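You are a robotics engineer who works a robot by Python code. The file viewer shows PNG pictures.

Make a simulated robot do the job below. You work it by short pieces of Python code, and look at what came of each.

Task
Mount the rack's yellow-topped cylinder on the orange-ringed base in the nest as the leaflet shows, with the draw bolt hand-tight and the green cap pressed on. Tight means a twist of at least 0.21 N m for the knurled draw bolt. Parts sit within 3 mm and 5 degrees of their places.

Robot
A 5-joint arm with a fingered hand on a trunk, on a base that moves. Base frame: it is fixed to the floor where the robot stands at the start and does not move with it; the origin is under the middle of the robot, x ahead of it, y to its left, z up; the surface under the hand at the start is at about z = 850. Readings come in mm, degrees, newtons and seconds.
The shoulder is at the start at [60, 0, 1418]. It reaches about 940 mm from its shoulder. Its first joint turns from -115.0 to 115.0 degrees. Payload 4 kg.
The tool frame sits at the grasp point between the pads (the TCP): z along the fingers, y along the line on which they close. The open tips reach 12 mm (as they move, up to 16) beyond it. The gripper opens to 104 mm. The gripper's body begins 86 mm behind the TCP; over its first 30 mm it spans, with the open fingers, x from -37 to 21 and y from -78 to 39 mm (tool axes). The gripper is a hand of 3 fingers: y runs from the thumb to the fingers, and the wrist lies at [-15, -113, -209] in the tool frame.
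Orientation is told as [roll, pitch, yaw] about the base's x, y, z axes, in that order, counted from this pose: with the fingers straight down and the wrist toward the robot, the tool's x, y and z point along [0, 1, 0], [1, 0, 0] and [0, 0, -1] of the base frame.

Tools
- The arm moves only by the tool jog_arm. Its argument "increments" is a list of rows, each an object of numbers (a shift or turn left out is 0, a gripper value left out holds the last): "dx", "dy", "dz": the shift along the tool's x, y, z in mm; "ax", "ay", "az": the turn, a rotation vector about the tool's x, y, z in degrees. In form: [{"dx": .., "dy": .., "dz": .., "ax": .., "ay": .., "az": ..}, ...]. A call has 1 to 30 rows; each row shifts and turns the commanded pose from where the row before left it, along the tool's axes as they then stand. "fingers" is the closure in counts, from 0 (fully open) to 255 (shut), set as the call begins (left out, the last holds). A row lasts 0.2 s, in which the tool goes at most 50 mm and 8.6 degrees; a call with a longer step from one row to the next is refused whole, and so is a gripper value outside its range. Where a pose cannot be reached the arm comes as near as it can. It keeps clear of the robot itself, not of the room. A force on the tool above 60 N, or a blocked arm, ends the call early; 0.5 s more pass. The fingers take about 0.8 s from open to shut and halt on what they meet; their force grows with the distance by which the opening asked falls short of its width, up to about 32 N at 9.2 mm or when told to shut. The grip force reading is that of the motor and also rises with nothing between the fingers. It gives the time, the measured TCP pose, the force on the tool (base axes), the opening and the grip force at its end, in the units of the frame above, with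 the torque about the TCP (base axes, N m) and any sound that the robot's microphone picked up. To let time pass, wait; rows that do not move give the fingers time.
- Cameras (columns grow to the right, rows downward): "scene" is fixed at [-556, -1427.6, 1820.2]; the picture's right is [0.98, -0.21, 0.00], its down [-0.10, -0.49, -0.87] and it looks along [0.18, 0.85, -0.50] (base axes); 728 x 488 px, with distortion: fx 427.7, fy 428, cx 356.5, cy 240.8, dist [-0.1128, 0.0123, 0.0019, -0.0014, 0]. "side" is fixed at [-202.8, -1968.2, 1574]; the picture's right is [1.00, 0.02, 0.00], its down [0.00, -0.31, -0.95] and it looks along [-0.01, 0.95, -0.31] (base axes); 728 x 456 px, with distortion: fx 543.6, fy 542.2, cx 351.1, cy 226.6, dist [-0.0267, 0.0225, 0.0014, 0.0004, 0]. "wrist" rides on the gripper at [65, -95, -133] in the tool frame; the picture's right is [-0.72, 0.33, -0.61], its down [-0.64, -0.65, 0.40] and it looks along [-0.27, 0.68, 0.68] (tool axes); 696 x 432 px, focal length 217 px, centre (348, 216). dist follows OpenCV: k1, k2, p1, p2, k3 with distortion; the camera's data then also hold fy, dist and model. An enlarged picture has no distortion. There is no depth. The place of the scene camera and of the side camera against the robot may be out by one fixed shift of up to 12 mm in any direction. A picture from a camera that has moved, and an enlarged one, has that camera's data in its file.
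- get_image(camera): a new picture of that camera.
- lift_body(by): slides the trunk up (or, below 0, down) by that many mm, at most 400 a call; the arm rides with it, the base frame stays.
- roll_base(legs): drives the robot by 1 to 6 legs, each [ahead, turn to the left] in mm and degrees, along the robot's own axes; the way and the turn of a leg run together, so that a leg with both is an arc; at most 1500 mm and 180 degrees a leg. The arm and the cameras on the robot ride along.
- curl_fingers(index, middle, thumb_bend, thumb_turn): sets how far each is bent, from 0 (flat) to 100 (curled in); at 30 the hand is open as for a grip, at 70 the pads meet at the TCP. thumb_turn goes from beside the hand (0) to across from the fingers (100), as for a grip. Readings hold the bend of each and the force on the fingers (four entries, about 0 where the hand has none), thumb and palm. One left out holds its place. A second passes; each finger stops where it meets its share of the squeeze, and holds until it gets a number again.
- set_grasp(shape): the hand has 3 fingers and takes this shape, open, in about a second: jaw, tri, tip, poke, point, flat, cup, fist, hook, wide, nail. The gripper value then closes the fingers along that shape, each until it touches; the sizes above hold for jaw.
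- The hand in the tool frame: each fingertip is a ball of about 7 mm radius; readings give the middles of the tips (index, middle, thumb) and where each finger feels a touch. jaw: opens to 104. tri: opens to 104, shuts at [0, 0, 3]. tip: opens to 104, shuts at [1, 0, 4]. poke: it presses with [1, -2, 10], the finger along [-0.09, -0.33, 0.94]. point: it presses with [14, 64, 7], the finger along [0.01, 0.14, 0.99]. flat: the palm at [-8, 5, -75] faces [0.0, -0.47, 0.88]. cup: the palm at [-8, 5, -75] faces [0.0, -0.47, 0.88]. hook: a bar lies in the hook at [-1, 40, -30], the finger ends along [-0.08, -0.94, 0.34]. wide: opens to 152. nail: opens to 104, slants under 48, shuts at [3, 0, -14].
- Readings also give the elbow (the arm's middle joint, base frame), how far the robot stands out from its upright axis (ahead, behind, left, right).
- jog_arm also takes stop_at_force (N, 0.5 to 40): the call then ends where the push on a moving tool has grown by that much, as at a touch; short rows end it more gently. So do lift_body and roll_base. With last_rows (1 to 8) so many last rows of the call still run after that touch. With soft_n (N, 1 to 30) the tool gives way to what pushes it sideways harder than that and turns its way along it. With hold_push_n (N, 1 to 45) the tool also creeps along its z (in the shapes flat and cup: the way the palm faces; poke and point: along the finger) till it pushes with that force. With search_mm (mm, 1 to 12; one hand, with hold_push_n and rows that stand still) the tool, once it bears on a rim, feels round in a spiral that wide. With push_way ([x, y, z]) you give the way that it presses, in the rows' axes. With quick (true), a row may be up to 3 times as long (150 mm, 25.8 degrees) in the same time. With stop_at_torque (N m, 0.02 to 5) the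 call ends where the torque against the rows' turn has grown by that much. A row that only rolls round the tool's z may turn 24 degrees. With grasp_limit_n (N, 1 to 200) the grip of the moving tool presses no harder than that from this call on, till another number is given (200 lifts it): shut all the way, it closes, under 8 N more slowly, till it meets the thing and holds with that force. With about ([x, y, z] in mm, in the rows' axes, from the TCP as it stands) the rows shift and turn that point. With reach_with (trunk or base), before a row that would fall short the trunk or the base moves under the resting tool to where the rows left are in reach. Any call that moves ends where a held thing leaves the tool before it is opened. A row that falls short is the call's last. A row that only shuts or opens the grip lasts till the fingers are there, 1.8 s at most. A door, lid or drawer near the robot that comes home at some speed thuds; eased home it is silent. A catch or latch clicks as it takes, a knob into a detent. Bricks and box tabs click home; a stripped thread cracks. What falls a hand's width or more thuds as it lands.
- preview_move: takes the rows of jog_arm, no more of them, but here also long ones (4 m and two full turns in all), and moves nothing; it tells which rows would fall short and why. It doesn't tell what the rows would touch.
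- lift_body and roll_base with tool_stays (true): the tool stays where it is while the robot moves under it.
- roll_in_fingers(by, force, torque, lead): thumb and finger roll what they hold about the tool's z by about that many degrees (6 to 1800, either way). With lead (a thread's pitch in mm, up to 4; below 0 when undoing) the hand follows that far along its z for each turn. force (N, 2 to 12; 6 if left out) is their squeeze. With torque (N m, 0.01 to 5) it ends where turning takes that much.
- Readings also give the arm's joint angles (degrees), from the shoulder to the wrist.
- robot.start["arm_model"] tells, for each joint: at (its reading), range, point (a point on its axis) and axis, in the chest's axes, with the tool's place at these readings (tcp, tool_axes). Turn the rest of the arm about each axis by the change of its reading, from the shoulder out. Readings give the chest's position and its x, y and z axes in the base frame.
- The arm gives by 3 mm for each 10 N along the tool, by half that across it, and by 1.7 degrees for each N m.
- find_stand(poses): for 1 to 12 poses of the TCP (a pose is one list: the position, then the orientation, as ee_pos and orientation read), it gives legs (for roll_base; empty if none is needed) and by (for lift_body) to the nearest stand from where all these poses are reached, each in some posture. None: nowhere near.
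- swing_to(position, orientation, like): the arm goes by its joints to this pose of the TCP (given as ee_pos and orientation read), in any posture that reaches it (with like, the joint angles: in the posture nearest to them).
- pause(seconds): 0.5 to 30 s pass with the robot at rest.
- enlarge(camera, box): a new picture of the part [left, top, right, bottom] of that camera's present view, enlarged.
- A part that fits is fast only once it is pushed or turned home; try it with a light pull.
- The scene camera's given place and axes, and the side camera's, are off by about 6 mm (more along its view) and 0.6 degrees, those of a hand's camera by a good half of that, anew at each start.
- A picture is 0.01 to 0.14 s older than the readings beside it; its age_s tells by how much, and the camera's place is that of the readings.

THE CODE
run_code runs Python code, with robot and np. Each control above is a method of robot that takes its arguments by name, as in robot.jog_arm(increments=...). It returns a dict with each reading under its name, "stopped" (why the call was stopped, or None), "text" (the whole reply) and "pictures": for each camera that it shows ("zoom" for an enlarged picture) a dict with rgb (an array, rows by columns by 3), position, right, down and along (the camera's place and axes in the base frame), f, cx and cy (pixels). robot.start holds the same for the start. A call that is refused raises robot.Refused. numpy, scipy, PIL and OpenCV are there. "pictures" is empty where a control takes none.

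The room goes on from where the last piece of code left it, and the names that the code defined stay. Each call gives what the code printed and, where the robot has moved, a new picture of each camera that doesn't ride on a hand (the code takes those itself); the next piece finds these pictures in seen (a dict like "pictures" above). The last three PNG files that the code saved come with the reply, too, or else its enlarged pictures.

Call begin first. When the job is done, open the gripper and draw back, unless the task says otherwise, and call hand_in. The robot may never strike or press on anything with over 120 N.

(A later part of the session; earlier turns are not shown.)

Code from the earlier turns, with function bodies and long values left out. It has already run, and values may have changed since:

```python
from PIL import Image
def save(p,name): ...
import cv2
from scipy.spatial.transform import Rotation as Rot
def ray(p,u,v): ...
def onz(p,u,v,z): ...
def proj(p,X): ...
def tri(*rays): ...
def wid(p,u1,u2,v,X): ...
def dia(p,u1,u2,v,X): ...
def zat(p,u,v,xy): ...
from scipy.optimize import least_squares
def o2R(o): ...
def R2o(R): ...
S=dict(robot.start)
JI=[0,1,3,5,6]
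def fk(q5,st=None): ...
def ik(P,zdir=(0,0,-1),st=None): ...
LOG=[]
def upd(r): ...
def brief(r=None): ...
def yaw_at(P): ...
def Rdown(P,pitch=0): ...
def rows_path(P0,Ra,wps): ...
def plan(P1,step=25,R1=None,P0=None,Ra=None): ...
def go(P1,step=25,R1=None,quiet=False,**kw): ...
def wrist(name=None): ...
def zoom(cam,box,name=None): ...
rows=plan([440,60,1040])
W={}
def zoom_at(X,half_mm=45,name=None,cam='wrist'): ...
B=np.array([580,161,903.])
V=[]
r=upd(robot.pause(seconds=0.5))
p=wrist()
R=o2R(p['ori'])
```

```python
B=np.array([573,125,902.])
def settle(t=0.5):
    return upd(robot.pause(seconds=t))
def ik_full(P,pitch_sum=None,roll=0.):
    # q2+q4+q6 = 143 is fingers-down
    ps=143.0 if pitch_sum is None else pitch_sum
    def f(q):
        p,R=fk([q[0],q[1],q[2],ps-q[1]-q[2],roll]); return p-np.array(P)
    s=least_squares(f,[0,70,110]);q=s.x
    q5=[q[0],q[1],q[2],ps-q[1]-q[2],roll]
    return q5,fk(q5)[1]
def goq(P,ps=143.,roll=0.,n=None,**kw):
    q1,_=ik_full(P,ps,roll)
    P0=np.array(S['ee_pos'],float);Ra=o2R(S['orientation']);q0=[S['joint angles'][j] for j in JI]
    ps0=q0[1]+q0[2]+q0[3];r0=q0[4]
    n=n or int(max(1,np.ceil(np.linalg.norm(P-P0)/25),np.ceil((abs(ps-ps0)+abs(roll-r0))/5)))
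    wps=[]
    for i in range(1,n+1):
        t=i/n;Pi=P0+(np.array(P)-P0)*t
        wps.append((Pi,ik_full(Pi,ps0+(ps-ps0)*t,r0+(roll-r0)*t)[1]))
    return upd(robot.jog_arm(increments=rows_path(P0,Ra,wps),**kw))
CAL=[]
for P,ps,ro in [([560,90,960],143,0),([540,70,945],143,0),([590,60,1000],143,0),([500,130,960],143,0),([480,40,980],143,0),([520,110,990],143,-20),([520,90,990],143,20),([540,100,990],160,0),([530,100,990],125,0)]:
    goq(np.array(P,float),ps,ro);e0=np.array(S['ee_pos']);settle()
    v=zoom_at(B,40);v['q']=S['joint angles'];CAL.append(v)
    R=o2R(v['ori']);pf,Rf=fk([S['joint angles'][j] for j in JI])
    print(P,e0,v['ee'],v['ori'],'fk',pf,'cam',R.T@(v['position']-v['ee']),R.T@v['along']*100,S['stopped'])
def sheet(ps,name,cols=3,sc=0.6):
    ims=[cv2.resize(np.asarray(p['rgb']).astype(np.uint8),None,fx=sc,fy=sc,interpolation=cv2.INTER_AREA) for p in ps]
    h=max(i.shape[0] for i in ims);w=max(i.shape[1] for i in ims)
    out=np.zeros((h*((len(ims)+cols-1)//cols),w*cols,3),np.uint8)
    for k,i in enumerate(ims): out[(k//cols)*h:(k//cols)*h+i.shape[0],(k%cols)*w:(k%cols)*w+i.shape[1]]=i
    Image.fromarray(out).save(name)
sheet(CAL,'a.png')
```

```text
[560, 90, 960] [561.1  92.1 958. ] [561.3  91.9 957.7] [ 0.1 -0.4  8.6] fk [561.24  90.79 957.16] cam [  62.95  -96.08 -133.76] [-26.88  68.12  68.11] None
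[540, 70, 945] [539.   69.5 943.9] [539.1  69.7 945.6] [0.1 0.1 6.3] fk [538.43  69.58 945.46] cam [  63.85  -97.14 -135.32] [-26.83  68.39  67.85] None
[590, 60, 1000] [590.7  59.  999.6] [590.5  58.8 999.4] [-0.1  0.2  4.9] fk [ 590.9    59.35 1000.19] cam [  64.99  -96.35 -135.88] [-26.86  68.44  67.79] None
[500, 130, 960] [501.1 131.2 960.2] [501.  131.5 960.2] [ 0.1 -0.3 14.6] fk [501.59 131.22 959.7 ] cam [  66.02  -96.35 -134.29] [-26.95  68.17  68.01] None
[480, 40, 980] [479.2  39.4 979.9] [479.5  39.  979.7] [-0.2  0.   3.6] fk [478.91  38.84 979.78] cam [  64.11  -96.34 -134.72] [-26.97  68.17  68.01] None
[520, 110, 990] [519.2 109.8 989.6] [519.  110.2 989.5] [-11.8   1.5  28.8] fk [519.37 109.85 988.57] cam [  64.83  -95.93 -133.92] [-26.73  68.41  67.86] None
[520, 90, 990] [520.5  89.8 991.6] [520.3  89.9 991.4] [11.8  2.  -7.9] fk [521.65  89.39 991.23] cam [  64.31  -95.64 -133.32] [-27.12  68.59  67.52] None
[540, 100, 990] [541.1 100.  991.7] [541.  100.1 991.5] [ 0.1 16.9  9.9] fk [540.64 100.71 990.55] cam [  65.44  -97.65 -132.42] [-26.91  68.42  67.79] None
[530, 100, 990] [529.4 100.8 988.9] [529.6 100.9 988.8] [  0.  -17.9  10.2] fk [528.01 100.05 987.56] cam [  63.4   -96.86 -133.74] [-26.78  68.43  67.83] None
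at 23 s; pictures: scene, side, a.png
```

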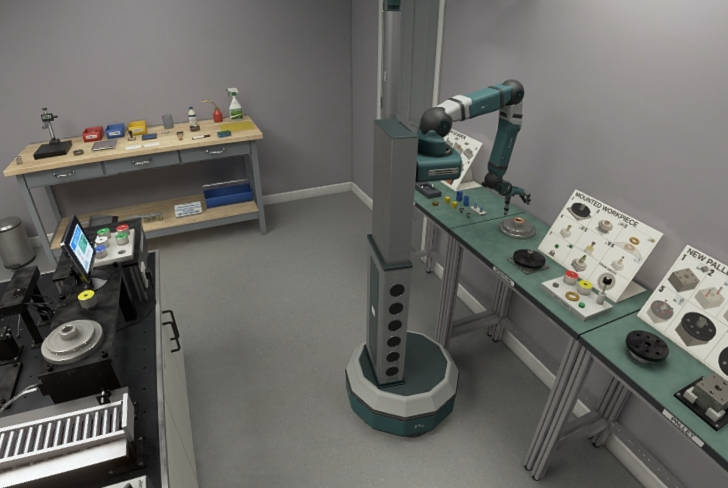

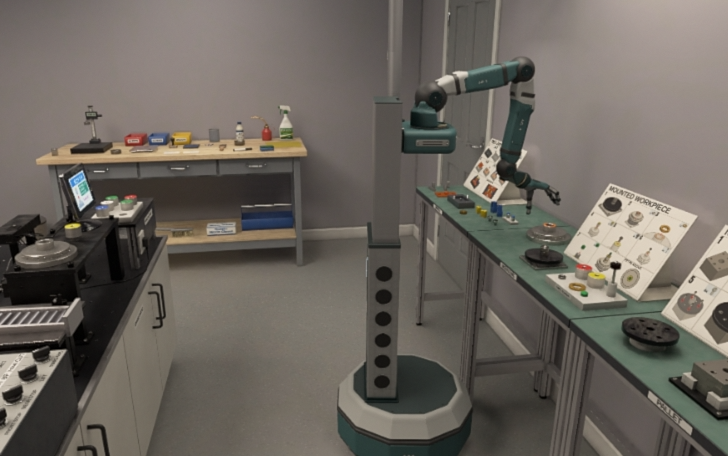

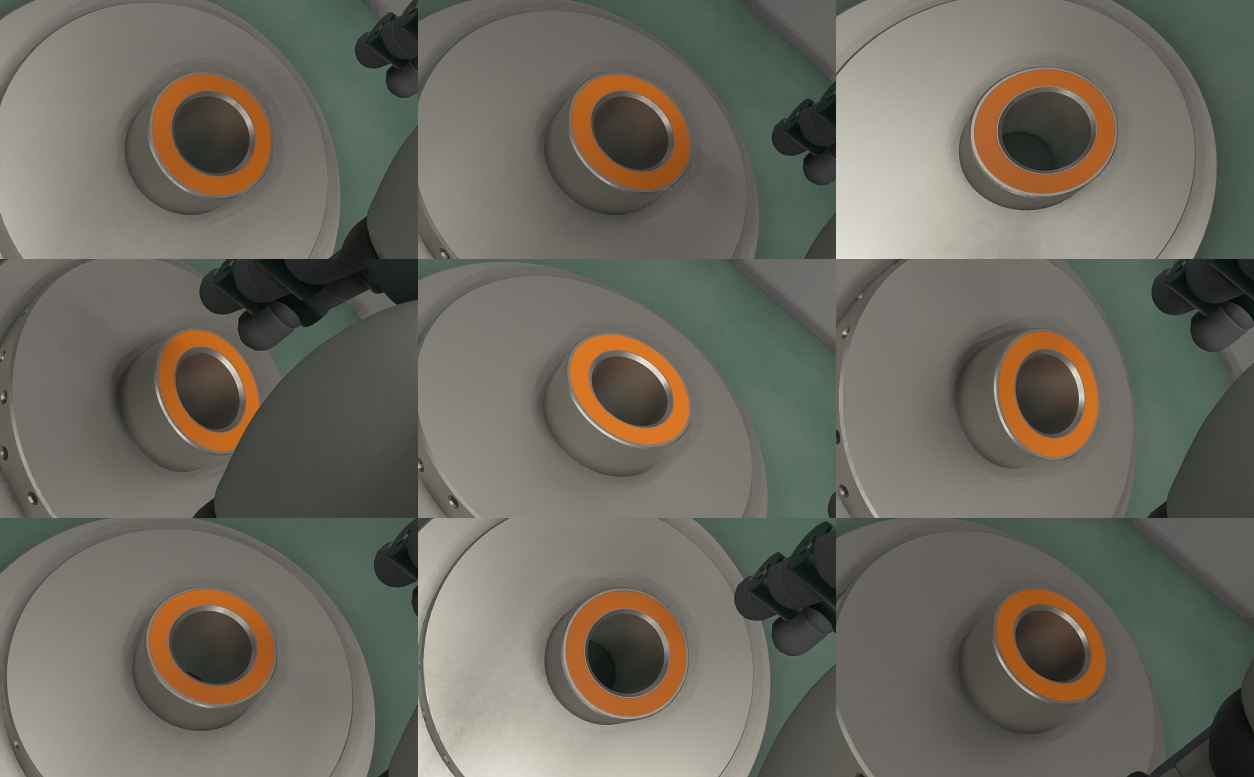

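```python
def hsv(p): return cv2.cvtColor(cv2.GaussianBlur(np.asarray(p['rgb']).astype(np.uint8),(0,0),0.8),cv2.COLOR_RGB2HSV)
def mask_col(p,hlo,hhi,smin=130,vmin=70):
    h=hsv(p);return ((h[...,0]>=hlo)&(h[...,0]<=hhi)&(h[...,1]>=smin)&(h[...,2]>=vmin)).astype(np.uint8)
def ring_contours(m):
    cs,hi=cv2.findContours(m,cv2.RETR_CCOMP,cv2.CHAIN_APPROX_NONE)
    k=max(range(len(cs)),key=lambda i:cv2.contourArea(cs[i]))
    inn=[i for i in range(len(cs)) if hi[0][i][3]==k]
    ci=max(inn,key=lambda i:cv2.contourArea(cs[i])) if inn else None
    return cs[k][:,0].astype(float),(cs[ci][:,0].astype(float) if ci is not None else None)
def camM(p): 
    M=np.array([p['right'],p['down'],p['along']],float).T
    U,_,Vt=np.linalg.svd(M);return U@Vt
def corr(p,x):
    M=camM(p);M2=M@Rot.from_rotvec(np.radians(x[3:6])).as_matrix()
    q=dict(p);q['position']=np.array(p['position'])+M@x[:3];q['right'],q['down'],q['along']=M2.T;return q
def back(p,uv,z):
    uv=np.atleast_2d(uv)
    d=np.array(p['along'])[None]+((uv[:,0]-p['cx'])/p['f'])[:,None]*np.array(p['right'])[None]+((uv[:,1]-p['cy'])/p['f'])[:,None]*np.array(p['down'])[None]
    o=np.array(p['position']);return o+d*((z-o[2])/d[:,2])[:,None]
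views=[V[0]]+[c for i,c in enumerate(CAL) if i!=3]
CON=[ring_contours(mask_col(v,5,22)) for v in views]
def res(x,w=1):
    out=[]
    for v,(co,ci) in zip(views,CON):
        q=corr(v,x[5:11])
        for c,r in((co,x[3]),(ci,x[4])):
            c=c[np.linspace(0,len(c)-1,40).astype(int)]
            out.append(np.linalg.norm(back(q,c,x[2])[:,:2]-x[:2],axis=1)-r)
    return np.r_[np.concatenate(out)/3,x[5:8]/3.5*w,x[8:11]/0.35*w]
for w in(1000,1,0.2):
    s=least_squares(res,np.r_[B,23,16,np.zeros(6)],args=(w,));print(w,s.x,np.sqrt(np.mean((3*s.fun[:-6])**2)))
    def fitc(P):
        A=np.c_[2*P[:,:2],np.ones(len(P))];c=np.linalg.lstsq(A,(P[:,:2]**2).sum(1),rcond=None)[0];return np.r_[c[:2],np.sqrt(c[2]+c[0]**2+c[1]**2)]
    for v,(co,ci) in zip(views,CON): print('   ',fitc(back(corr(v,s.x[5:]),co,s.x[2]))-np.r_[s.x[:2],0])
print(repr(CAL[0]['right']*1000),CAL[0]['position'])
```

```text
1000 [571.44 123.74 907.15  22.99  16.59   0.     0.    -0.    -0.     0.
  -0.  ] 0.7275688648307553
    [ 1.27 -0.16 23.21]
    [-0.45 -0.47 22.8 ]
    [-0.49 -0.38 22.98]
    [ 1.14 -0.02 22.98]
    [-0.85 -0.45 23.01]
    [-0.69 -0.09 22.99]
    [ 0.69  0.77 22.99]
    [-1.34  0.21 22.93]
    [ 0.79  0.48 22.92]
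1 [571.69 122.66 909.12  23.21  16.74   3.85  -2.25  -3.76  -0.37  -0.23
  -0.24] 0.3305497354361644
    [ 0.66 -0.11 23.28]
    [-0.12 -0.59 23.12]
    [ 0.16 -0.12 23.27]
    [ 0.34  0.19 23.26]
    [-0.62  0.08 23.16]
    [ 0.1   0.11 23.25]
    [ 0.13  0.22 23.18]
    [-0.45  0.14 23.18]
    [-0.15 -0.01 23.11]
0.2 [571.97 122.81 909.31  23.26  16.77   4.55  -3.57  -4.45  -0.55  -0.31
  -0.33] 0.29805742764291915
    [ 0.36 -0.16 23.28]
    [ 0.03 -0.58 23.21]
    [ 0.4  -0.01 23.34]
    [ 0.15  0.27 23.34]
    [-0.58  0.2  23.18]
    [ 0.1   0.15 23.31]
    [ 0.13  0.05 23.24]
    [-0.35  0.14 23.24]
    [-0.23 -0.12 23.17]
array([ 427.7, -664.4,  612.8]) [ 456.   139.4 1090.9]
at 23 s; pictures: none, as the robot has not moved
```

```python
s=least_squares(res,np.r_[B,23,16,np.zeros(6)],args=(1,));XC=s.x[5:].copy();B=s.x[:3].copy()
allv=V+CAL
T_ct=np.mean([o2R(v['ori']).T@(v['position']-v['ee']) for v in allv],0)
M_ct=Rot.from_matrix([o2R(v['ori']).T@camM(v) for v in allv]).mean().as_matrix()
print(T_ct,M_ct.T*100, 'corrected',T_ct+M_ct@XC[:3])
def toolpose(p):
    R=camM(p)@M_ct.T;return np.array(p['position'])-R@T_ct,R
goq(np.array([520,90,990.]));settle()
def overlay(p,name,pts=(),circles=(),x=None,balls=(),sc=1):
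    q=corr(p,XC if x is None else x);im=np.ascontiguousarray(np.asarray(p['rgb']).astype(np.uint8)).copy()
    if sc!=1: im=cv2.resize(im,None,fx=sc,fy=sc,interpolation=cv2.INTER_CUBIC)
    def px(X): return (proj(q,X)*sc-0.5)
    for X in pts:
        u,v=px(X)[0];cv2.drawMarker(im,(int(round(u)),int(round(v))),(255,0,255),cv2.MARKER_CROSS,9,1)
    t=np.linspace(0,2*np.pi,60)
    for X,r in circles:
        for u,v in px(np.array(X)+r*np.c_[np.cos(t),np.sin(t),0*t]): cv2.circle(im,(int(round(u)),int(round(v))),1,(0,255,255),-1)
    for X,r in balls:
        d=np.array(X)-q['position'];d/=np.linalg.norm(d);a=np.cross(d,[0,0,1]);a/=np.linalg.norm(a);b=np.cross(d,a)
        for u,v in px(np.array(X)+r*(np.outer(np.cos(t[::2]),a)+np.outer(np.sin(t[::2]),b))): cv2.circle(im,(int(round(u)),int(round(v))),1,(255,255,0),-1)
    Image.fromarray(im).save(name)
def tips(p):
    P,R=toolpose(p);return [P+R@np.array(t) for t in S['fingertips']]
p=zoom('wrist',[262,300,378,372]);overlay(p,'a.png',pts=tips(p),balls=[(t,7) for t in tips(p)])
p2=zoom('wrist',[310,175,426,247]);overlay(p2,'b.png',pts=tips(p2),balls=[(t,7) for t in tips(p2)])
print(toolpose(p)[0],R2o(toolpose(p)[1]));brief()
```

```text
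[  64.53  -96.42 -134.44] [[-71.93  32.62 -61.34]
 [-64.06 -65.3   40.4 ]
 [-26.87  68.35  67.86]] corrected [  64.21  -96.25 -140.26]
[520.51  89.64 989.84] [-0.16  0.01  9.53]
t 24.5 pos [520.4, 89.0, 988.9] ori [-0.1, 0.1, 9.6] F [0.1, 0.4, 0.2] M [-0.02, -0.05, 0.01] gap 103.9 gf 0.0 stop None
at 24 s; pictures: scene, side, a.png, b.png
```

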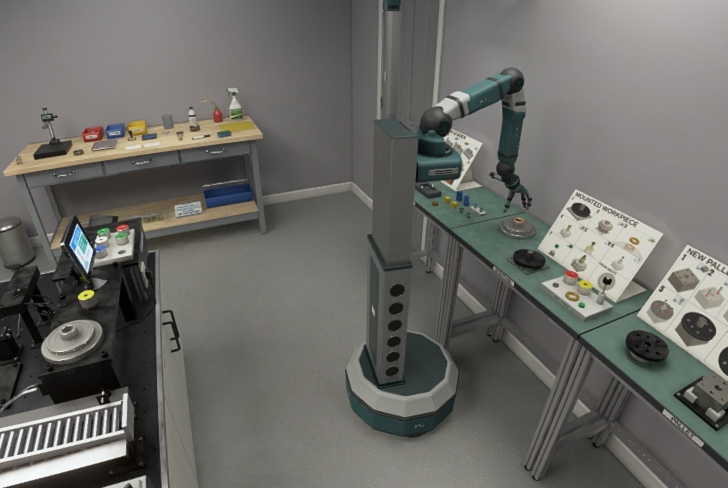

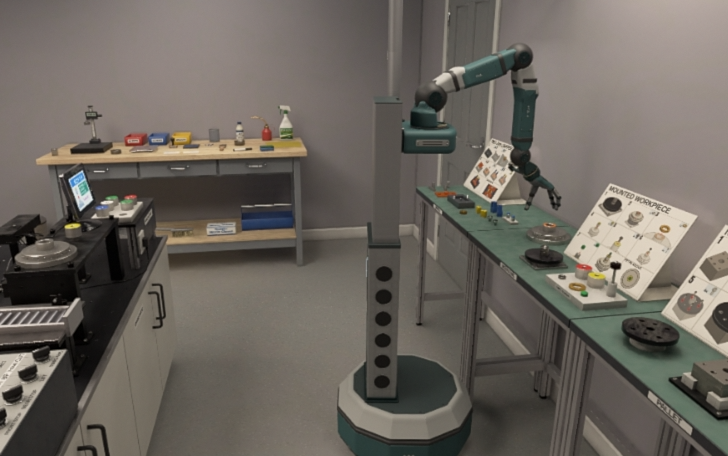

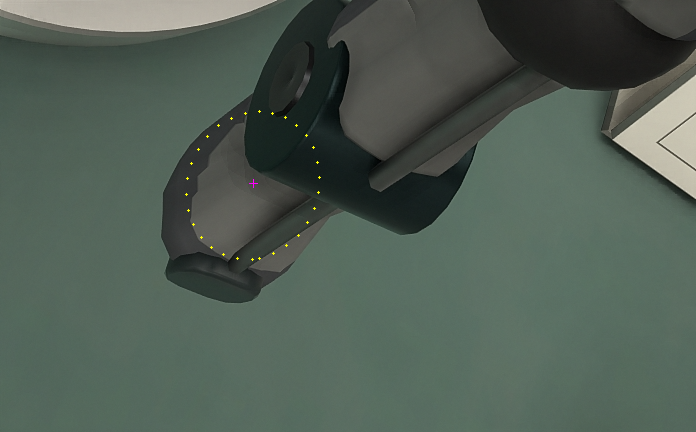

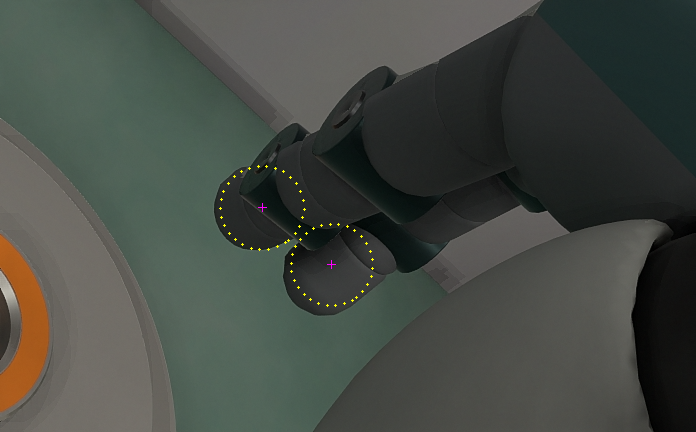

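```python
N=np.array([466,-146,912.])
NV=[]
for P in ([430,-190,1000],[480,-215,975],[425,-170,960]):
    go(P,quiet=True);settle();NV.append(zoom_at(N-[0,0,15],45))
sheet(NV,'a.png',cols=2,sc=1)
go([450,-290,1060]);settle()
W[1]=wrist('b.png')
```

```text
t 32.5 pos [449.7, -289.9, 1056.8] ori [0.1, 0.5, -38.5] F [1.1, 0.1, 0.0] M [0.03, -0.01, 0.0] gap 103.9 gf 0.1 stop None
at 33 s; pictures: scene, side, a.png, b.png
```

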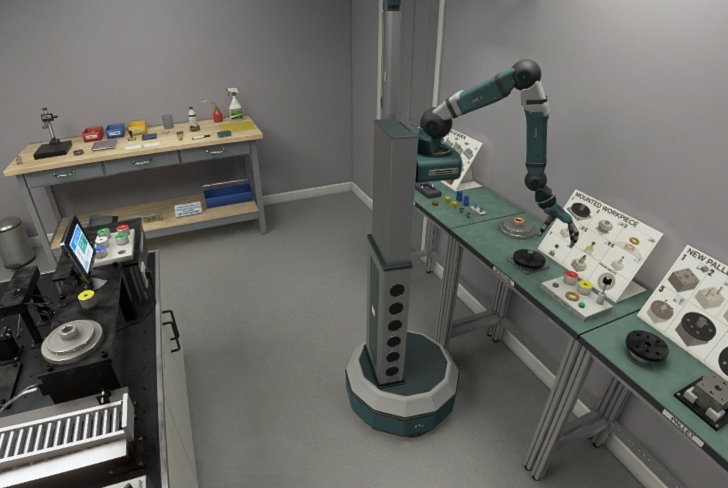

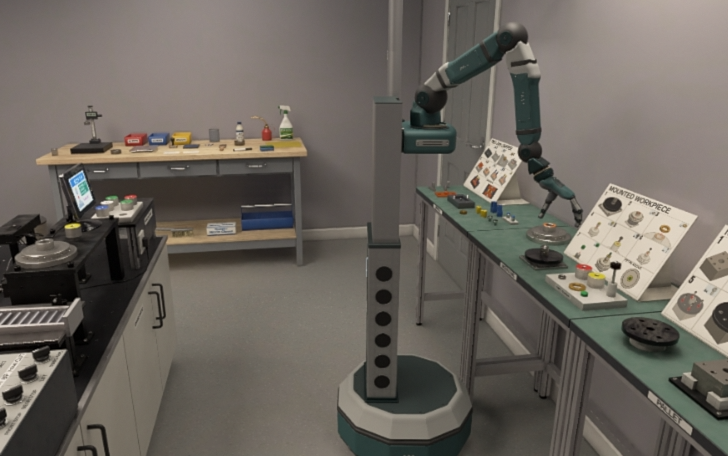

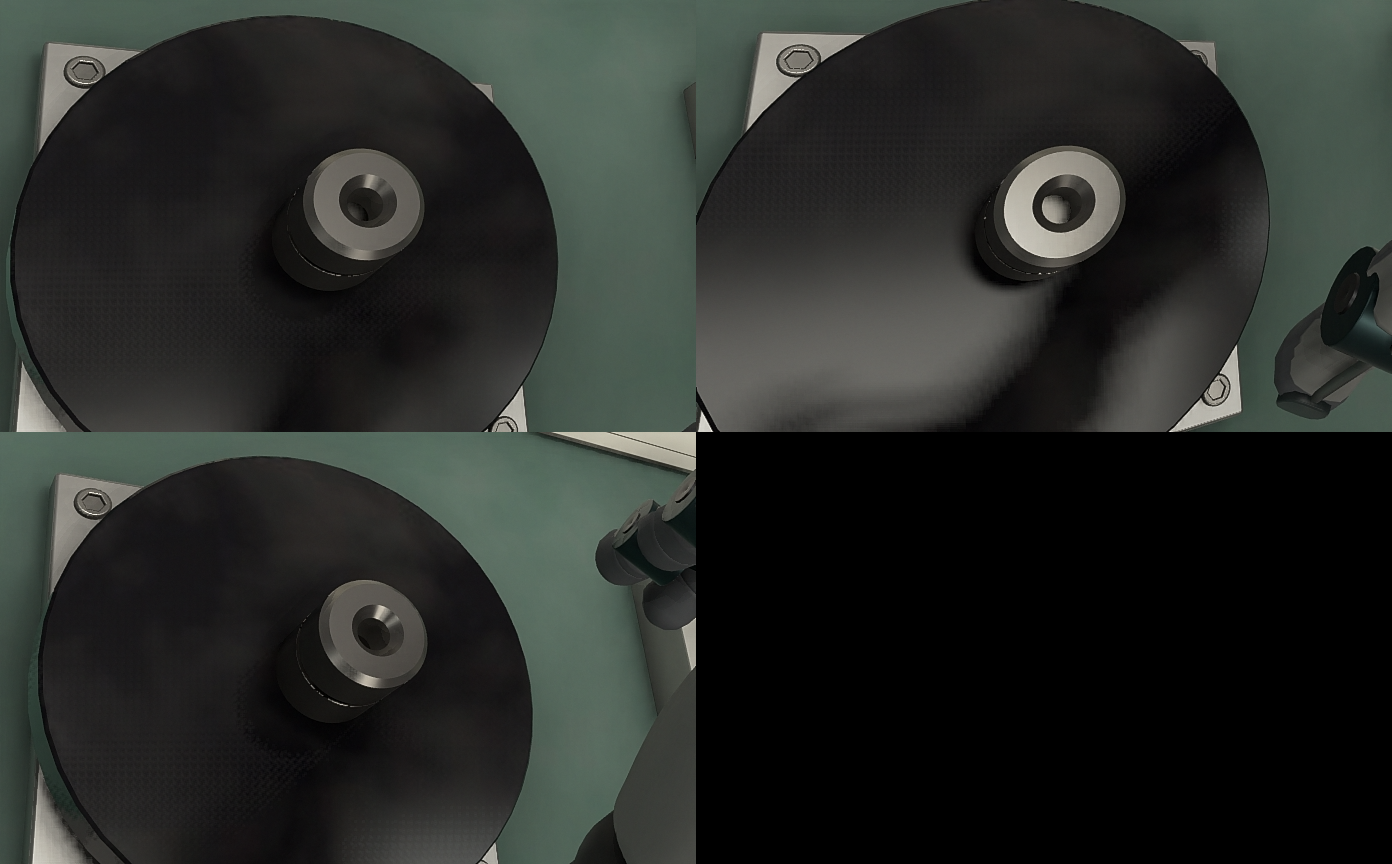

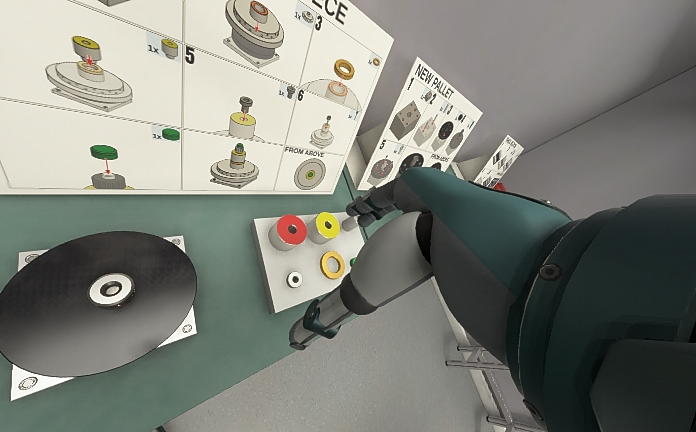

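```python
a=zoom('wrist',[20,20,200,132]);b=zoom('wrist',[180,40,390,170]);c=zoom('wrist',[180,120,330,213]);d=zoom('wrist',[190,0,390,124])
sheet([a,b,c,d],'a.png',cols=2,sc=1)
def C(p): return corr(p,XC)
X,e=tri(*[ray(C(v),*uv) for v,uv in zip(NV,[(364.5,200),(1063.5-696,203),(377.5,630-432)])]);print(X,e)
N=X.copy()
for i,v in enumerate(NV): overlay(v,f't{i}.png',pts=[N],circles=[(N,12),(N,6),(N-[0,0,2],14),(N-[0,0,32],66)])
sheet([{'rgb':np.array(Image.open(f't{i}.png'))} for i in range(3)],'b.png',cols=2,sc=1)
import os
for i in range(3): os.remove(f't{i}.png')
```

```text
[ 465.06 -147.06  913.76] [1.4, 0.7, 0.8]
at 33 s; pictures: a.png, b.png
```

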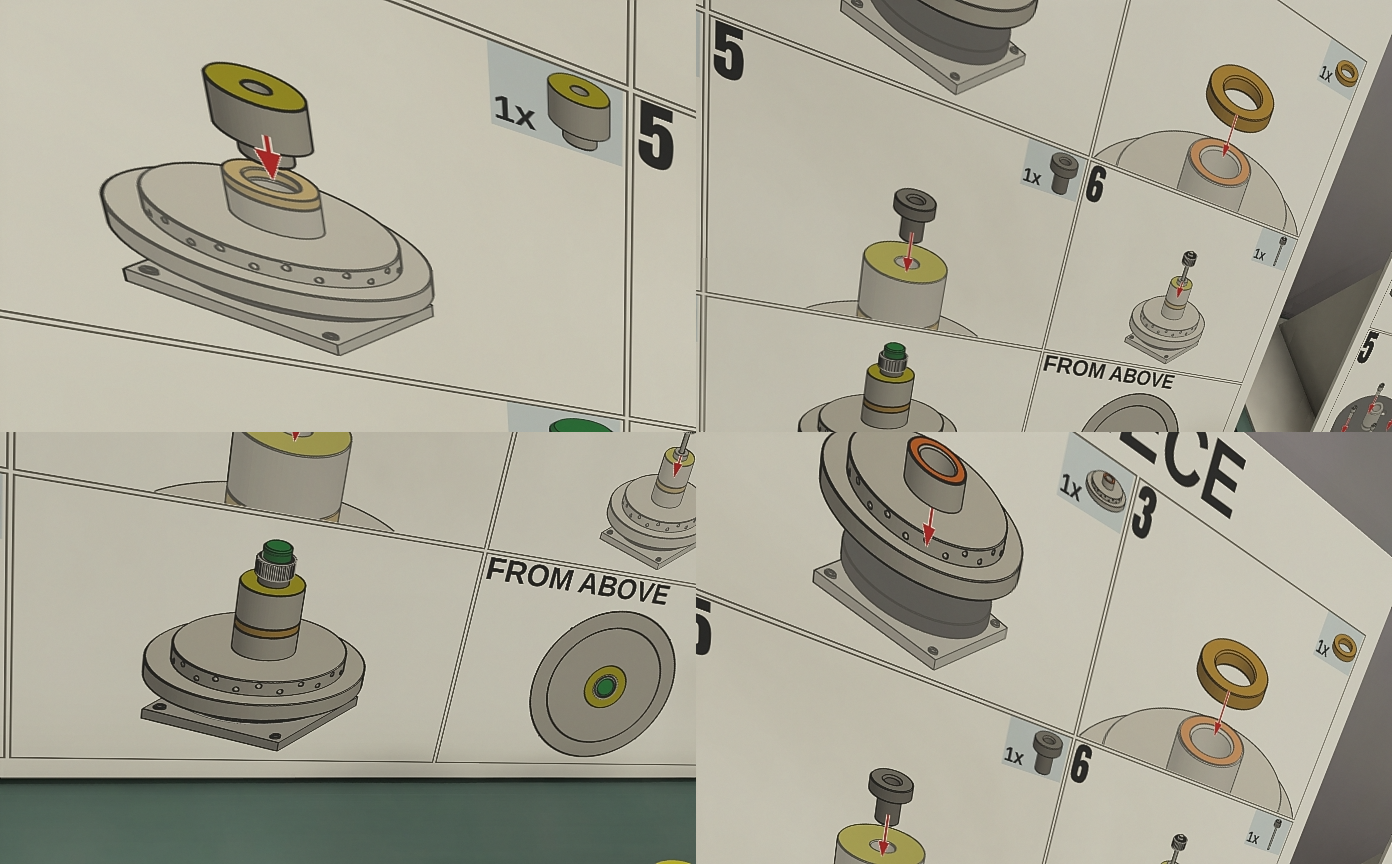

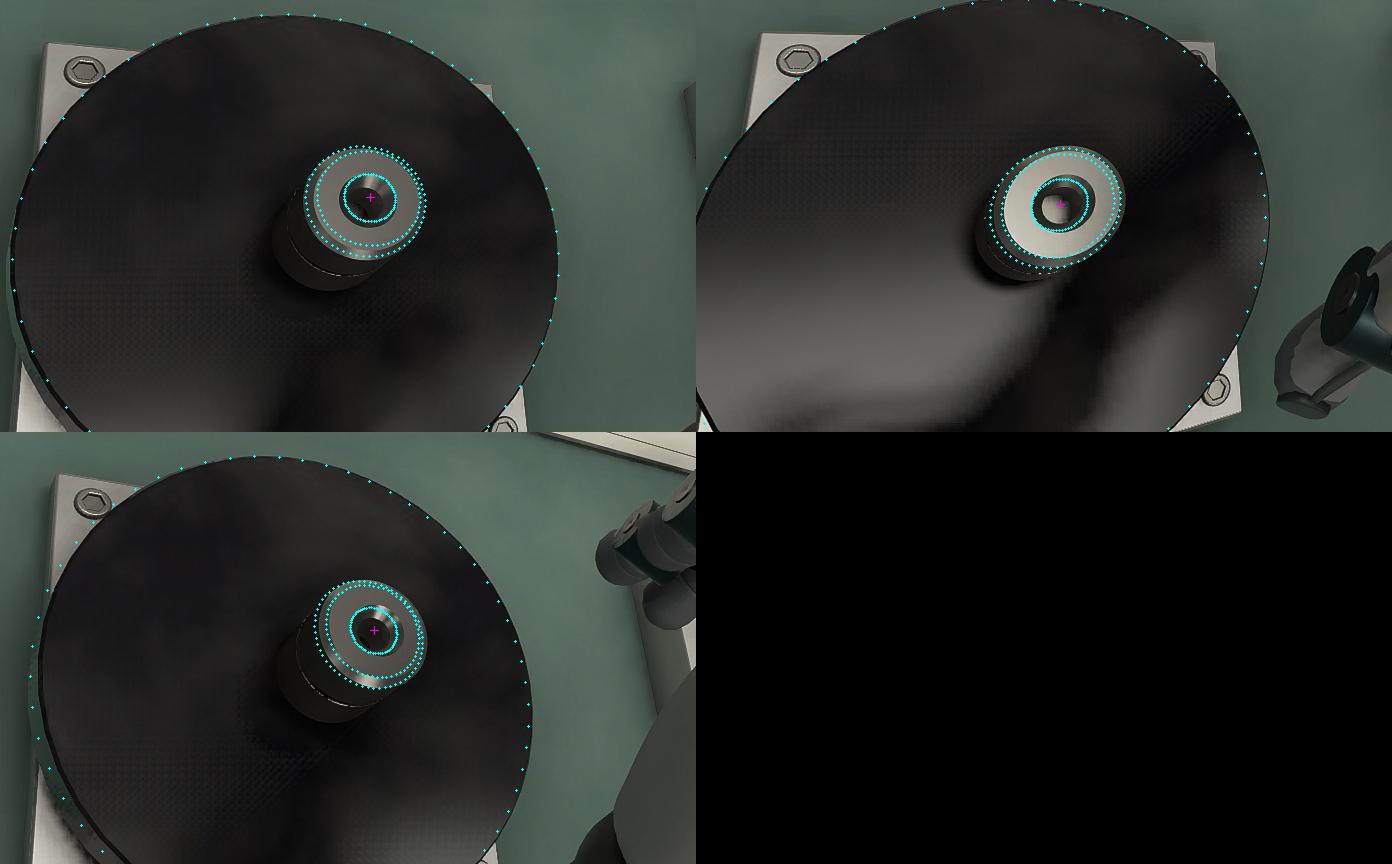

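```python
go([500,60,1020],quiet=True)
TT={}
for sh in('tri','tip','nail','jaw'):
    upd(robot.set_grasp(shape=sh))
    print(sh,S['finger_gap'],S['fingertips'],S['bend'])
    for c in(60,100,140,180,215,255):
        upd(robot.jog_arm(increments=[{}],fingers=c))
        TT[sh,c]=(S['finger_gap'],S['fingertips'])
        print('  ',c,S['finger_gap'],S['fingertips'],S['grasp_force'],S['time_s'])
upd(robot.jog_arm(increments=[{}],fingers=0));brief()
```

```text
tri 102.0 [[8.1, 57.2, 3.5], [-9.1, 58.6, 3.9], [-0.7, -59.2, 1.8]] [31.0, 30.0, 30.0, 97.0]
   60 80.9 [[9.4, 45.8, 3.3], [-9.0, 46.1, 4.8], [0.5, -47.7, 2.8]] 0.0 38.5
   100 59.1 [[8.1, 37.3, 3.1], [-9.2, 35.9, 4.1], [-0.2, -35.2, 4.5]] 0.1 39.8
   140 46.5 [[9.1, 29.0, 4.3], [-8.5, 29.5, 3.8], [0.0, -31.7, 3.5]] 0.0 40.8
   180 27.9 [[8.6, 21.7, 4.1], [-9.0, 22.3, 3.9], [0.2, -23.1, 3.6]] 0.0 42.1
   215 15.5 [[7.4, 14.6, 3.9], [-8.5, 14.9, 3.9], [-0.3, -13.5, 4.0]] 0.1 43.0
   255 0.0 [[10.1, 1.5, 3.5], [-8.6, 2.6, 3.3], [-0.5, -3.6, 1.6]] 32.4 44.1
tip 97.3 [[0.8, 57.2, 3.0], [-8.6, -4.9, -44.6], [0.4, -53.2, 3.8]] [31.0, 92.0, 32.0, 99.0]
   60 81.4 [[0.2, 45.9, 4.6], [-9.0, -4.1, -47.3], [0.1, -46.0, 3.3]] 0.0 47.2
   100 66.0 [[0.0, 37.9, 4.0], [-9.0, -4.1, -47.3], [0.1, -38.8, 2.6]] 0.0 48.8
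   140 44.6 [[0.0, 28.3, 3.7], [-9.3, -3.4, -47.6], [0.2, -29.6, 2.6]] 0.0 50.0
   180 30.0 [[0.2, 21.7, 5.2], [-9.1, -3.8, -47.6], [0.7, -23.7, 1.6]] 0.0 51.3
   215 14.5 [[0.0, 14.4, 4.4], [-9.1, -3.8, -47.6], [0.0, -16.5, 3.0]] 0.1 52.4
   255 0.3 [[1.8, 3.1, 3.3], [-8.7, -2.6, -50.3], [-0.9, -4.9, 1.8]] 32.8 53.7
nail 93.6 [[0.2, 56.5, 3.1], [-8.6, -3.4, -47.4], [-0.1, -55.8, 2.2]] [32.0, 93.0, 32.0, 99.0]
   60 80.3 [[0.4, 46.6, 3.6], [-8.8, -3.6, -46.5], [0.0, -47.5, 2.4]] 0.1 55.9
   100 63.1 [[0.4, 38.4, -2.4], [-8.8, -3.6, -46.5], [-1.3, -39.5, -2.8]] 0.1 57.5
   140 37.6 [[2.1, 23.8, -15.2], [-9.5, -3.9, -50.5], [1.0, -22.8, -14.8]] 0.0 58.6
   180 32.5 [[2.6, 21.6, -14.0], [-9.1, -2.9, -47.0], [1.7, -24.3, -16.5]] 0.1 60.1
   215 15.8 [[3.0, 13.4, -13.8], [-8.9, -3.5, -47.8], [2.0, -15.6, -15.2]] 0.0 61.4
   255 0.2 [[4.2, 2.1, -15.3], [-9.5, -3.7, -51.1], [3.7, -7.8, -16.7]] 31.9 62.7
jaw 93.3 [[6.3, 52.9, 4.1], [-11.2, 50.9, 3.6], [-0.1, -55.6, 3.1]] [34.0, 37.0, 32.0, 98.0]
   60 77.6 [[6.4, 47.0, 3.6], [-11.0, 47.3, 4.0], [-0.2, -46.6, 2.4]] 0.0 64.9
   100 62.9 [[4.8, 38.9, 3.7], [-11.2, 38.5, 4.6], [0.0, -39.1, 3.1]] 0.1 65.7
   140 46.6 [[6.1, 29.1, 4.5], [-11.1, 30.0, 3.6], [-0.1, -30.3, 2.9]] 0.0 66.9
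   180 29.1 [[5.7, 20.9, 3.8], [-10.9, 22.6, 4.0], [0.2, -21.1, 2.7]] 0.1 68.0
   215 15.0 [[6.1, 13.9, 3.8], [-10.9, 14.6, 3.7], [-0.2, -15.5, 3.1]] 0.0 69.1
   255 0.0 [[5.7, 2.7, 4.3], [-9.9, 2.4, 2.8], [-1.1, -3.4, 1.4]] 32.2 70.2
t 75.4 pos [499.2, 61.4, 1024.1] ori [0.2, 0.1, 5.8] F [0.3, 0.8, -0.5] M [-0.02, 0.03, 0.05] gap 96.5 gf 0.0 stop None
at 76 s; pictures: scene, side
```

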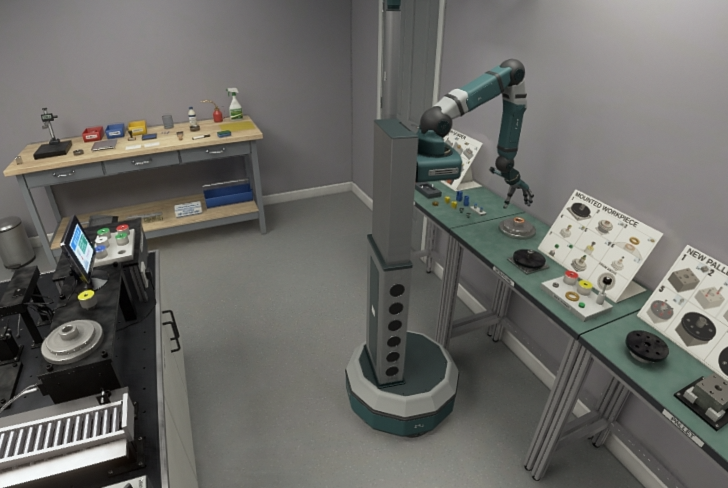

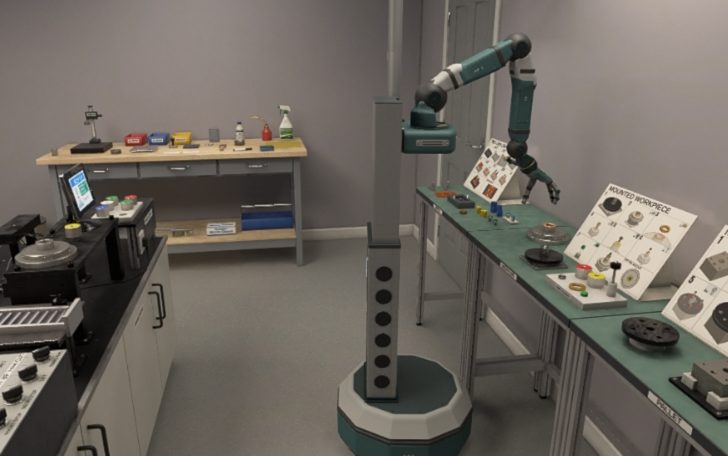

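```python
upd(robot.set_grasp(shape='tri'))
go([B[0],B[1],940],fingers=55);settle();brief()
print(robot.preview_move(increments=[{}])['text'])
p=zoom_at(B-[0,0,10],70);print(toolpose(p)[0]);overlay(p,'a.png',pts=[B],circles=[(B,23.2),(B-[0,0,25],25),(B-[0,0,25],67)])
r=go([B[0],B[1],908],step=10)
r=go([B[0],B[1],885],step=2,stop_at_force=3);print(r['text'])
```

```text
t 80.7 pos [572.8, 119.8, 938.0] ori [-0.4, -0.2, 12.1] F [0.2, -0.6, 0.3] M [0.0, 0.01, -0.03] gap 81.7 gf 0.0 stop None
t 81.2 pos [572.6, 119.9, 938.2] ori [-0.4, -0.3, 12.1] F [-0.5, -0.4, 0.3] M [0.0, 0.01, -0.02] gap 81.7 gf 0.1 stop None
every row is in reach
fingertips at the last pose, as now bent (base frame): [[618.0, 138.0, 935.0], [621.0, 122.0, 935.0], [524.0, 110.0, 936.0]]
[572.1  120.28 938.91]
t 82.4 pos [570.8, 122.5, 909.3] ori [0.1, 0.3, 11.7] F [0.0, 0.2, 0.3] M [-0.05, -0.03, 0.0] gap 81.7 gf 0.0 stop None
t 84.7 pos [571.3, 122.9, 896.5] ori [0.0, 0.2, 11.7] F [-0.3, 0.4, 1.1] M [-0.02, -0.03, 0.02] gap 81.3 gf 0.1 stop stopped in row 9: the force on the tool changed by as much as was asked; the commanded pose now lies on the row's line, as far along as the tool got
time_s: 84.7
ee_pos: [571.3, 122.9, 896.5]
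orientation: [0.0, 0.2, 11.7]
contact_force: [-0.3, 0.4, 1.1]
moment: [-0.02, -0.03, 0.02]
finger_gap: 81.3
grasp_force: 0.1
shape: tri
bend: [39.0, 39.0, 39.0, 98.0]
finger forces: [0.0, 1.4, 0.0, 0.0, 0.0, 0.0]
fingertips: [[7.9, 47.7, 3.8], [-9.0, 48.7, 4.1], [0.4, -49.7, 3.2]]
touch: [-, [-12.3, 49.9, 12.0], -]
joint angles: [-11.9, 77.5, 0.0, 96.5, 0.0, -30.9, 0.2]
elbow: [389.9, 69.5, 1454.4]
joints allow a turn about the tool's z of: [0.0, 0.0]
trunk travel left (down, up): [-931.0, 59.0]
robot x, y, heading: [-2.8, 1.6, 0.1]
stands out: [648.0, 286.0, 326.0, 326.0]
chest position: [-0.1, -0.2, 1417.7]
chest axes: [[1.0, 0.0, 0.0001], [0.0, 1.0, -0.0001], [-0.0001, 0.0001, 1.0]]
stopped in row 9: the force on the tool changed by as much as was asked; the commanded pose now lies on the row's line, as far along as the tool got
at 85 s; pictures: scene, side, a.png
```

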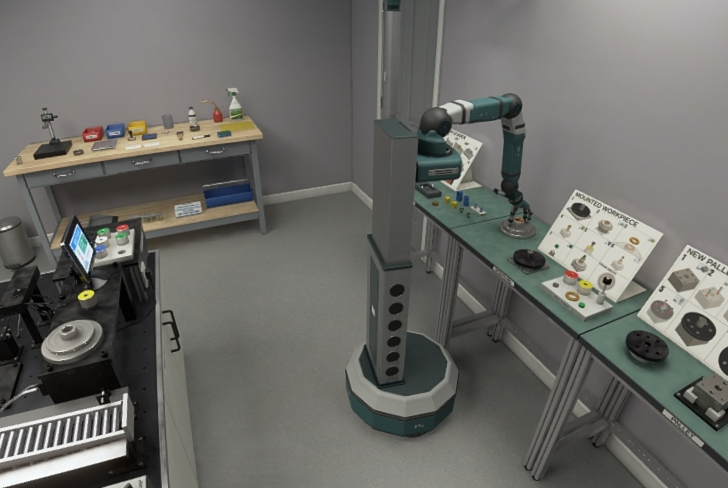

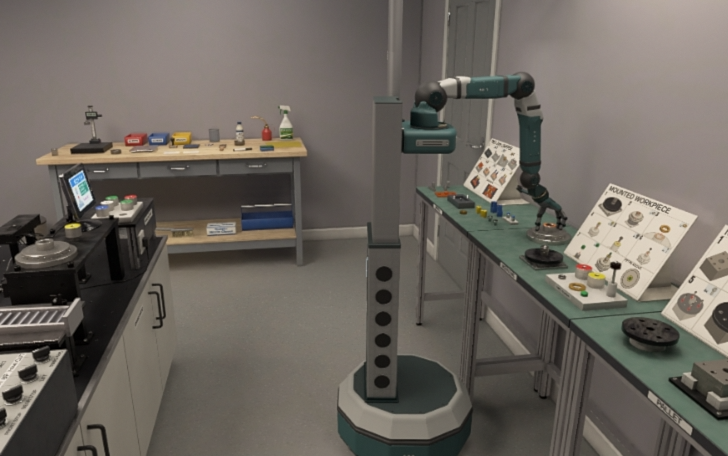

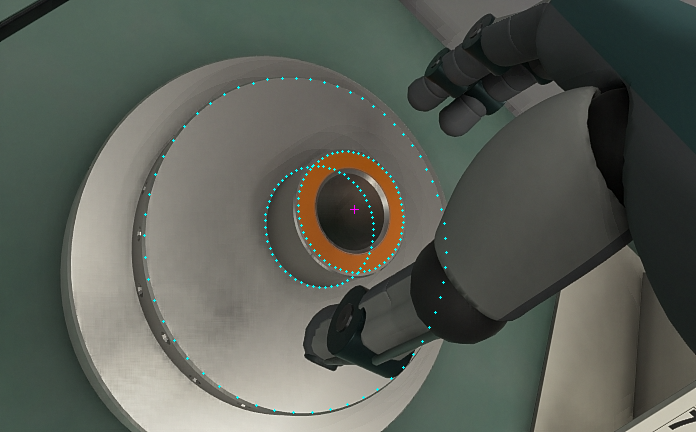

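```python
CMD={'P':np.array(S['ee_pos'],float),'R':Rdown(S['ee_pos'])}
def sync(g=1.0):
    CMD['P']=CMD['P']+g*(np.array(S['ee_pos'])-CMD['P'])
    e=Rot.from_matrix(CMD['R'].T@o2R(S['orientation'])).as_rotvec()
    CMD['R']=CMD['R']@Rot.from_rotvec(e*min(g,0.3)).as_matrix()
def mv(P1,step=25,R1=None,quiet=False,g=0.25,tail=0,**kw):
    P0=CMD['P'].copy();P1=np.array(P1,float)
    rows=plan(P1,step,R1,P0=P0,Ra=CMD['R'])+[{}]*tail
    r=upd(robot.jog_arm(increments=rows,**kw))
    if r['stopped']:
        d=P1-P0;L=np.linalg.norm(d)
        t=np.clip((np.array(r['ee_pos'])-P0)@d/L**2,0,1) if L>0 else 0
        CMD['P']=P0+t*d;CMD['R']=Rdown(CMD['P'])
    else:
        CMD['P']=P1;CMD['R']=Rdown(P1) if R1 is None else R1
        if g and np.linalg.norm(r['contact_force'])<2.5 and 'hold_push_n' not in kw: sync(g)
    if not quiet: brief(r)
    return r
def rel(dx=0,dy=0,dz=0,**kw):
    kw.setdefault('g',0)
    return mv(CMD['P']+[dx,dy,dz],**kw)
def grip(c,n=1,**kw):
    r=upd(robot.jog_arm(increments=[{}]*n,fingers=c,**kw));brief();print('  tips',r['fingertips'],'ff',r['finger forces'],'touch',r.get('touch'));return r
rel(dz=2)
grip(110)
r=grip(255,n=4)
settle();brief()
p=zoom_at(B-[0,0,10],50);print(toolpose(p)[0]);overlay(p,'a.png',pts=[B],circles=[(B,23.2),(B-[0,0,25],25),(B-[0,0,25],67)])
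zoom('side',[505,195,595,255],'b.png');
```

```text
t 85.3 pos [572.6, 122.8, 897.7] ori [0.0, 0.2, 11.7] F [0.6, -0.4, 0.0] M [-0.02, -0.01, 0.02] gap 81.6 gf 0.0 stop None
t 86.8 pos [572.6, 122.9, 897.7] ori [0.0, 0.3, 11.7] F [-0.6, 0.1, 1.1] M [0.02, 0.0, -0.02] gap 58.7 gf 0.1 stop None
  tips [[8.1, 35.7, 3.8], [-9.0, 36.3, 4.1], [0.2, -37.0, 3.1]] ff [0.0, 0.0, 0.0, 0.0, 0.0, 0.1] touch None
t 88.9 pos [572.9, 123.1, 897.5] ori [0.1, 0.2, 11.7] F [0.7, 1.3, -0.4] M [-0.02, -0.05, -0.03] gap 38.8 gf 32.2 stop None
  tips [[9.1, 28.5, 3.9], [-9.4, 30.5, 3.8], [1.0, -27.6, 3.5]] ff [15.4, 13.6, 0.0, 0.1, 26.3, 0.1] touch [[8.1, 25.1, 3.5], [-7.3, 26.2, 4.2], [0.0, -22.5, 3.2]]
t 89.4 pos [573.0, 123.2, 897.5] ori [0.1, 0.2, 11.7] F [1.9, 0.7, 0.2] M [0.03, 0.02, -0.07] gap 38.4 gf 27.4 stop None
[572.38 124.21 897.13]
at 89 s; pictures: scene, side, a.png, b.png
```

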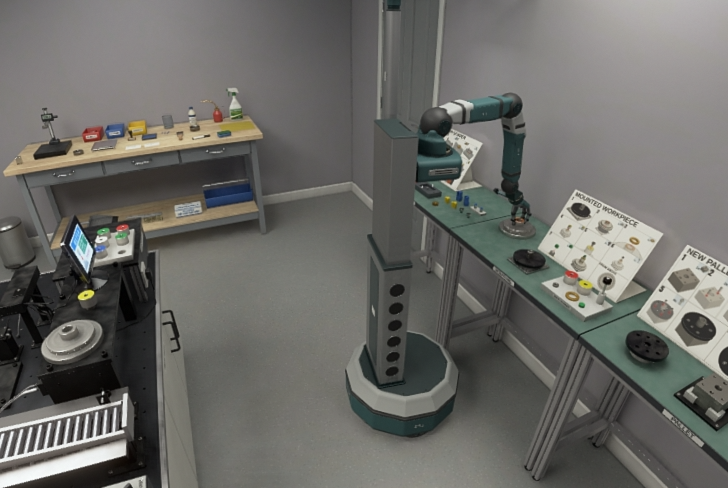

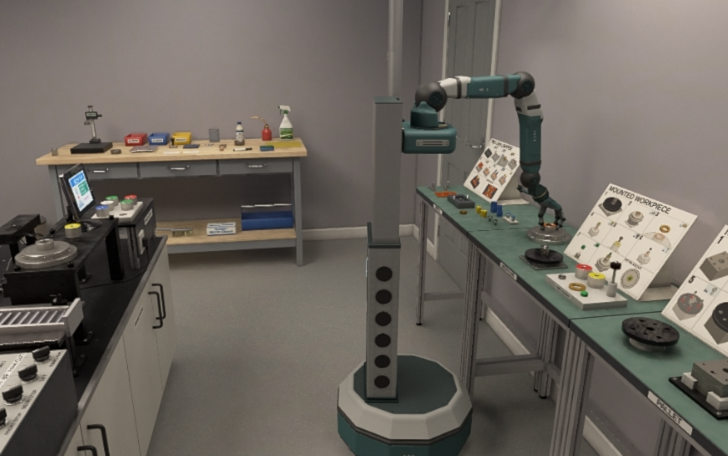

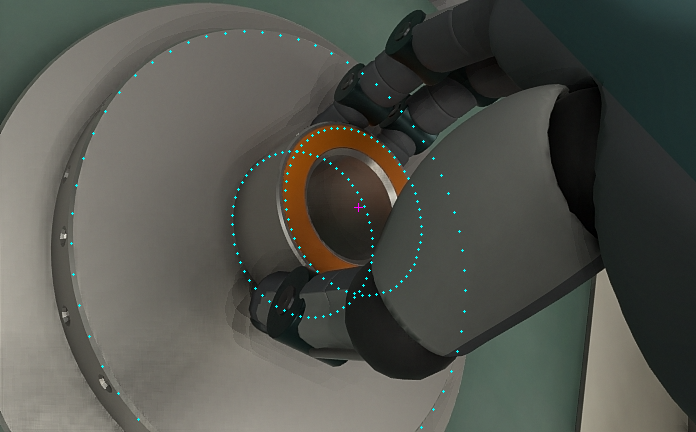

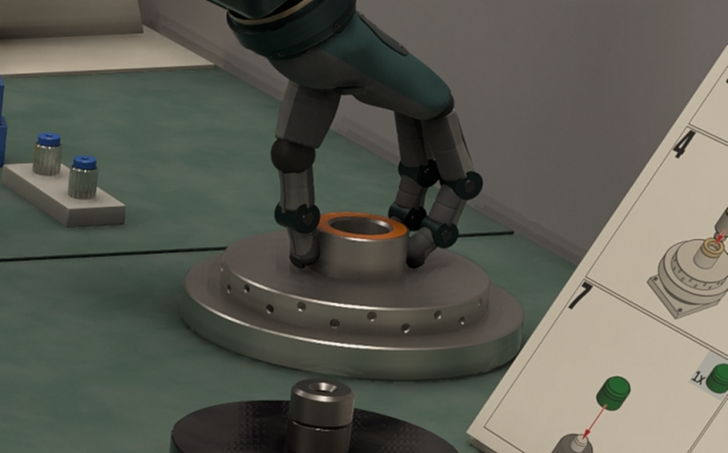

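```python
pg0=p
r=rel(dz=15,step=2);settle(1);brief();print(S['fingertips'],S['finger forces'],S.get('touch'))
p=zoom_at(toolpose(wrist())[0]+[0,0,2],50);print(toolpose(p)[0],R2o(toolpose(p)[1]));save(p,'a.png')
zoom('side',[505,195,595,255],'b.png');
```

```text
t 92.1 pos [574.8, 123.5, 919.6] ori [0.0, -0.2, 11.9] F [0.1, -0.7, -0.3] M [0.04, 0.04, 0.04] gap 11.4 gf 32.4 stop stopped in row 8: the held thing left the tool; the commanded pose is now the measured one
t 93.4 pos [574.3, 123.6, 919.5] ori [0.0, -0.2, 11.9] F [0.6, -1.4, 0.7] M [0.0, -0.01, 0.02] gap 0.0 gf 32.6 stop None
[[9.1, 4.0, 3.9], [-8.8, 1.9, 1.5], [0.4, 1.6, 0.6]] [0.1, 0.0, 0.0, 0.1, 0.1, 0.0] [[8.0, 25.8, 4.6], [-6.9, 25.8, 3.4], [-0.3, -22.3, 2.1]]
[574.05 125.19 918.9 ] [ 0.01 -0.21 11.8 ]
at 93 s; pictures: scene, side, a.png, b.png
```

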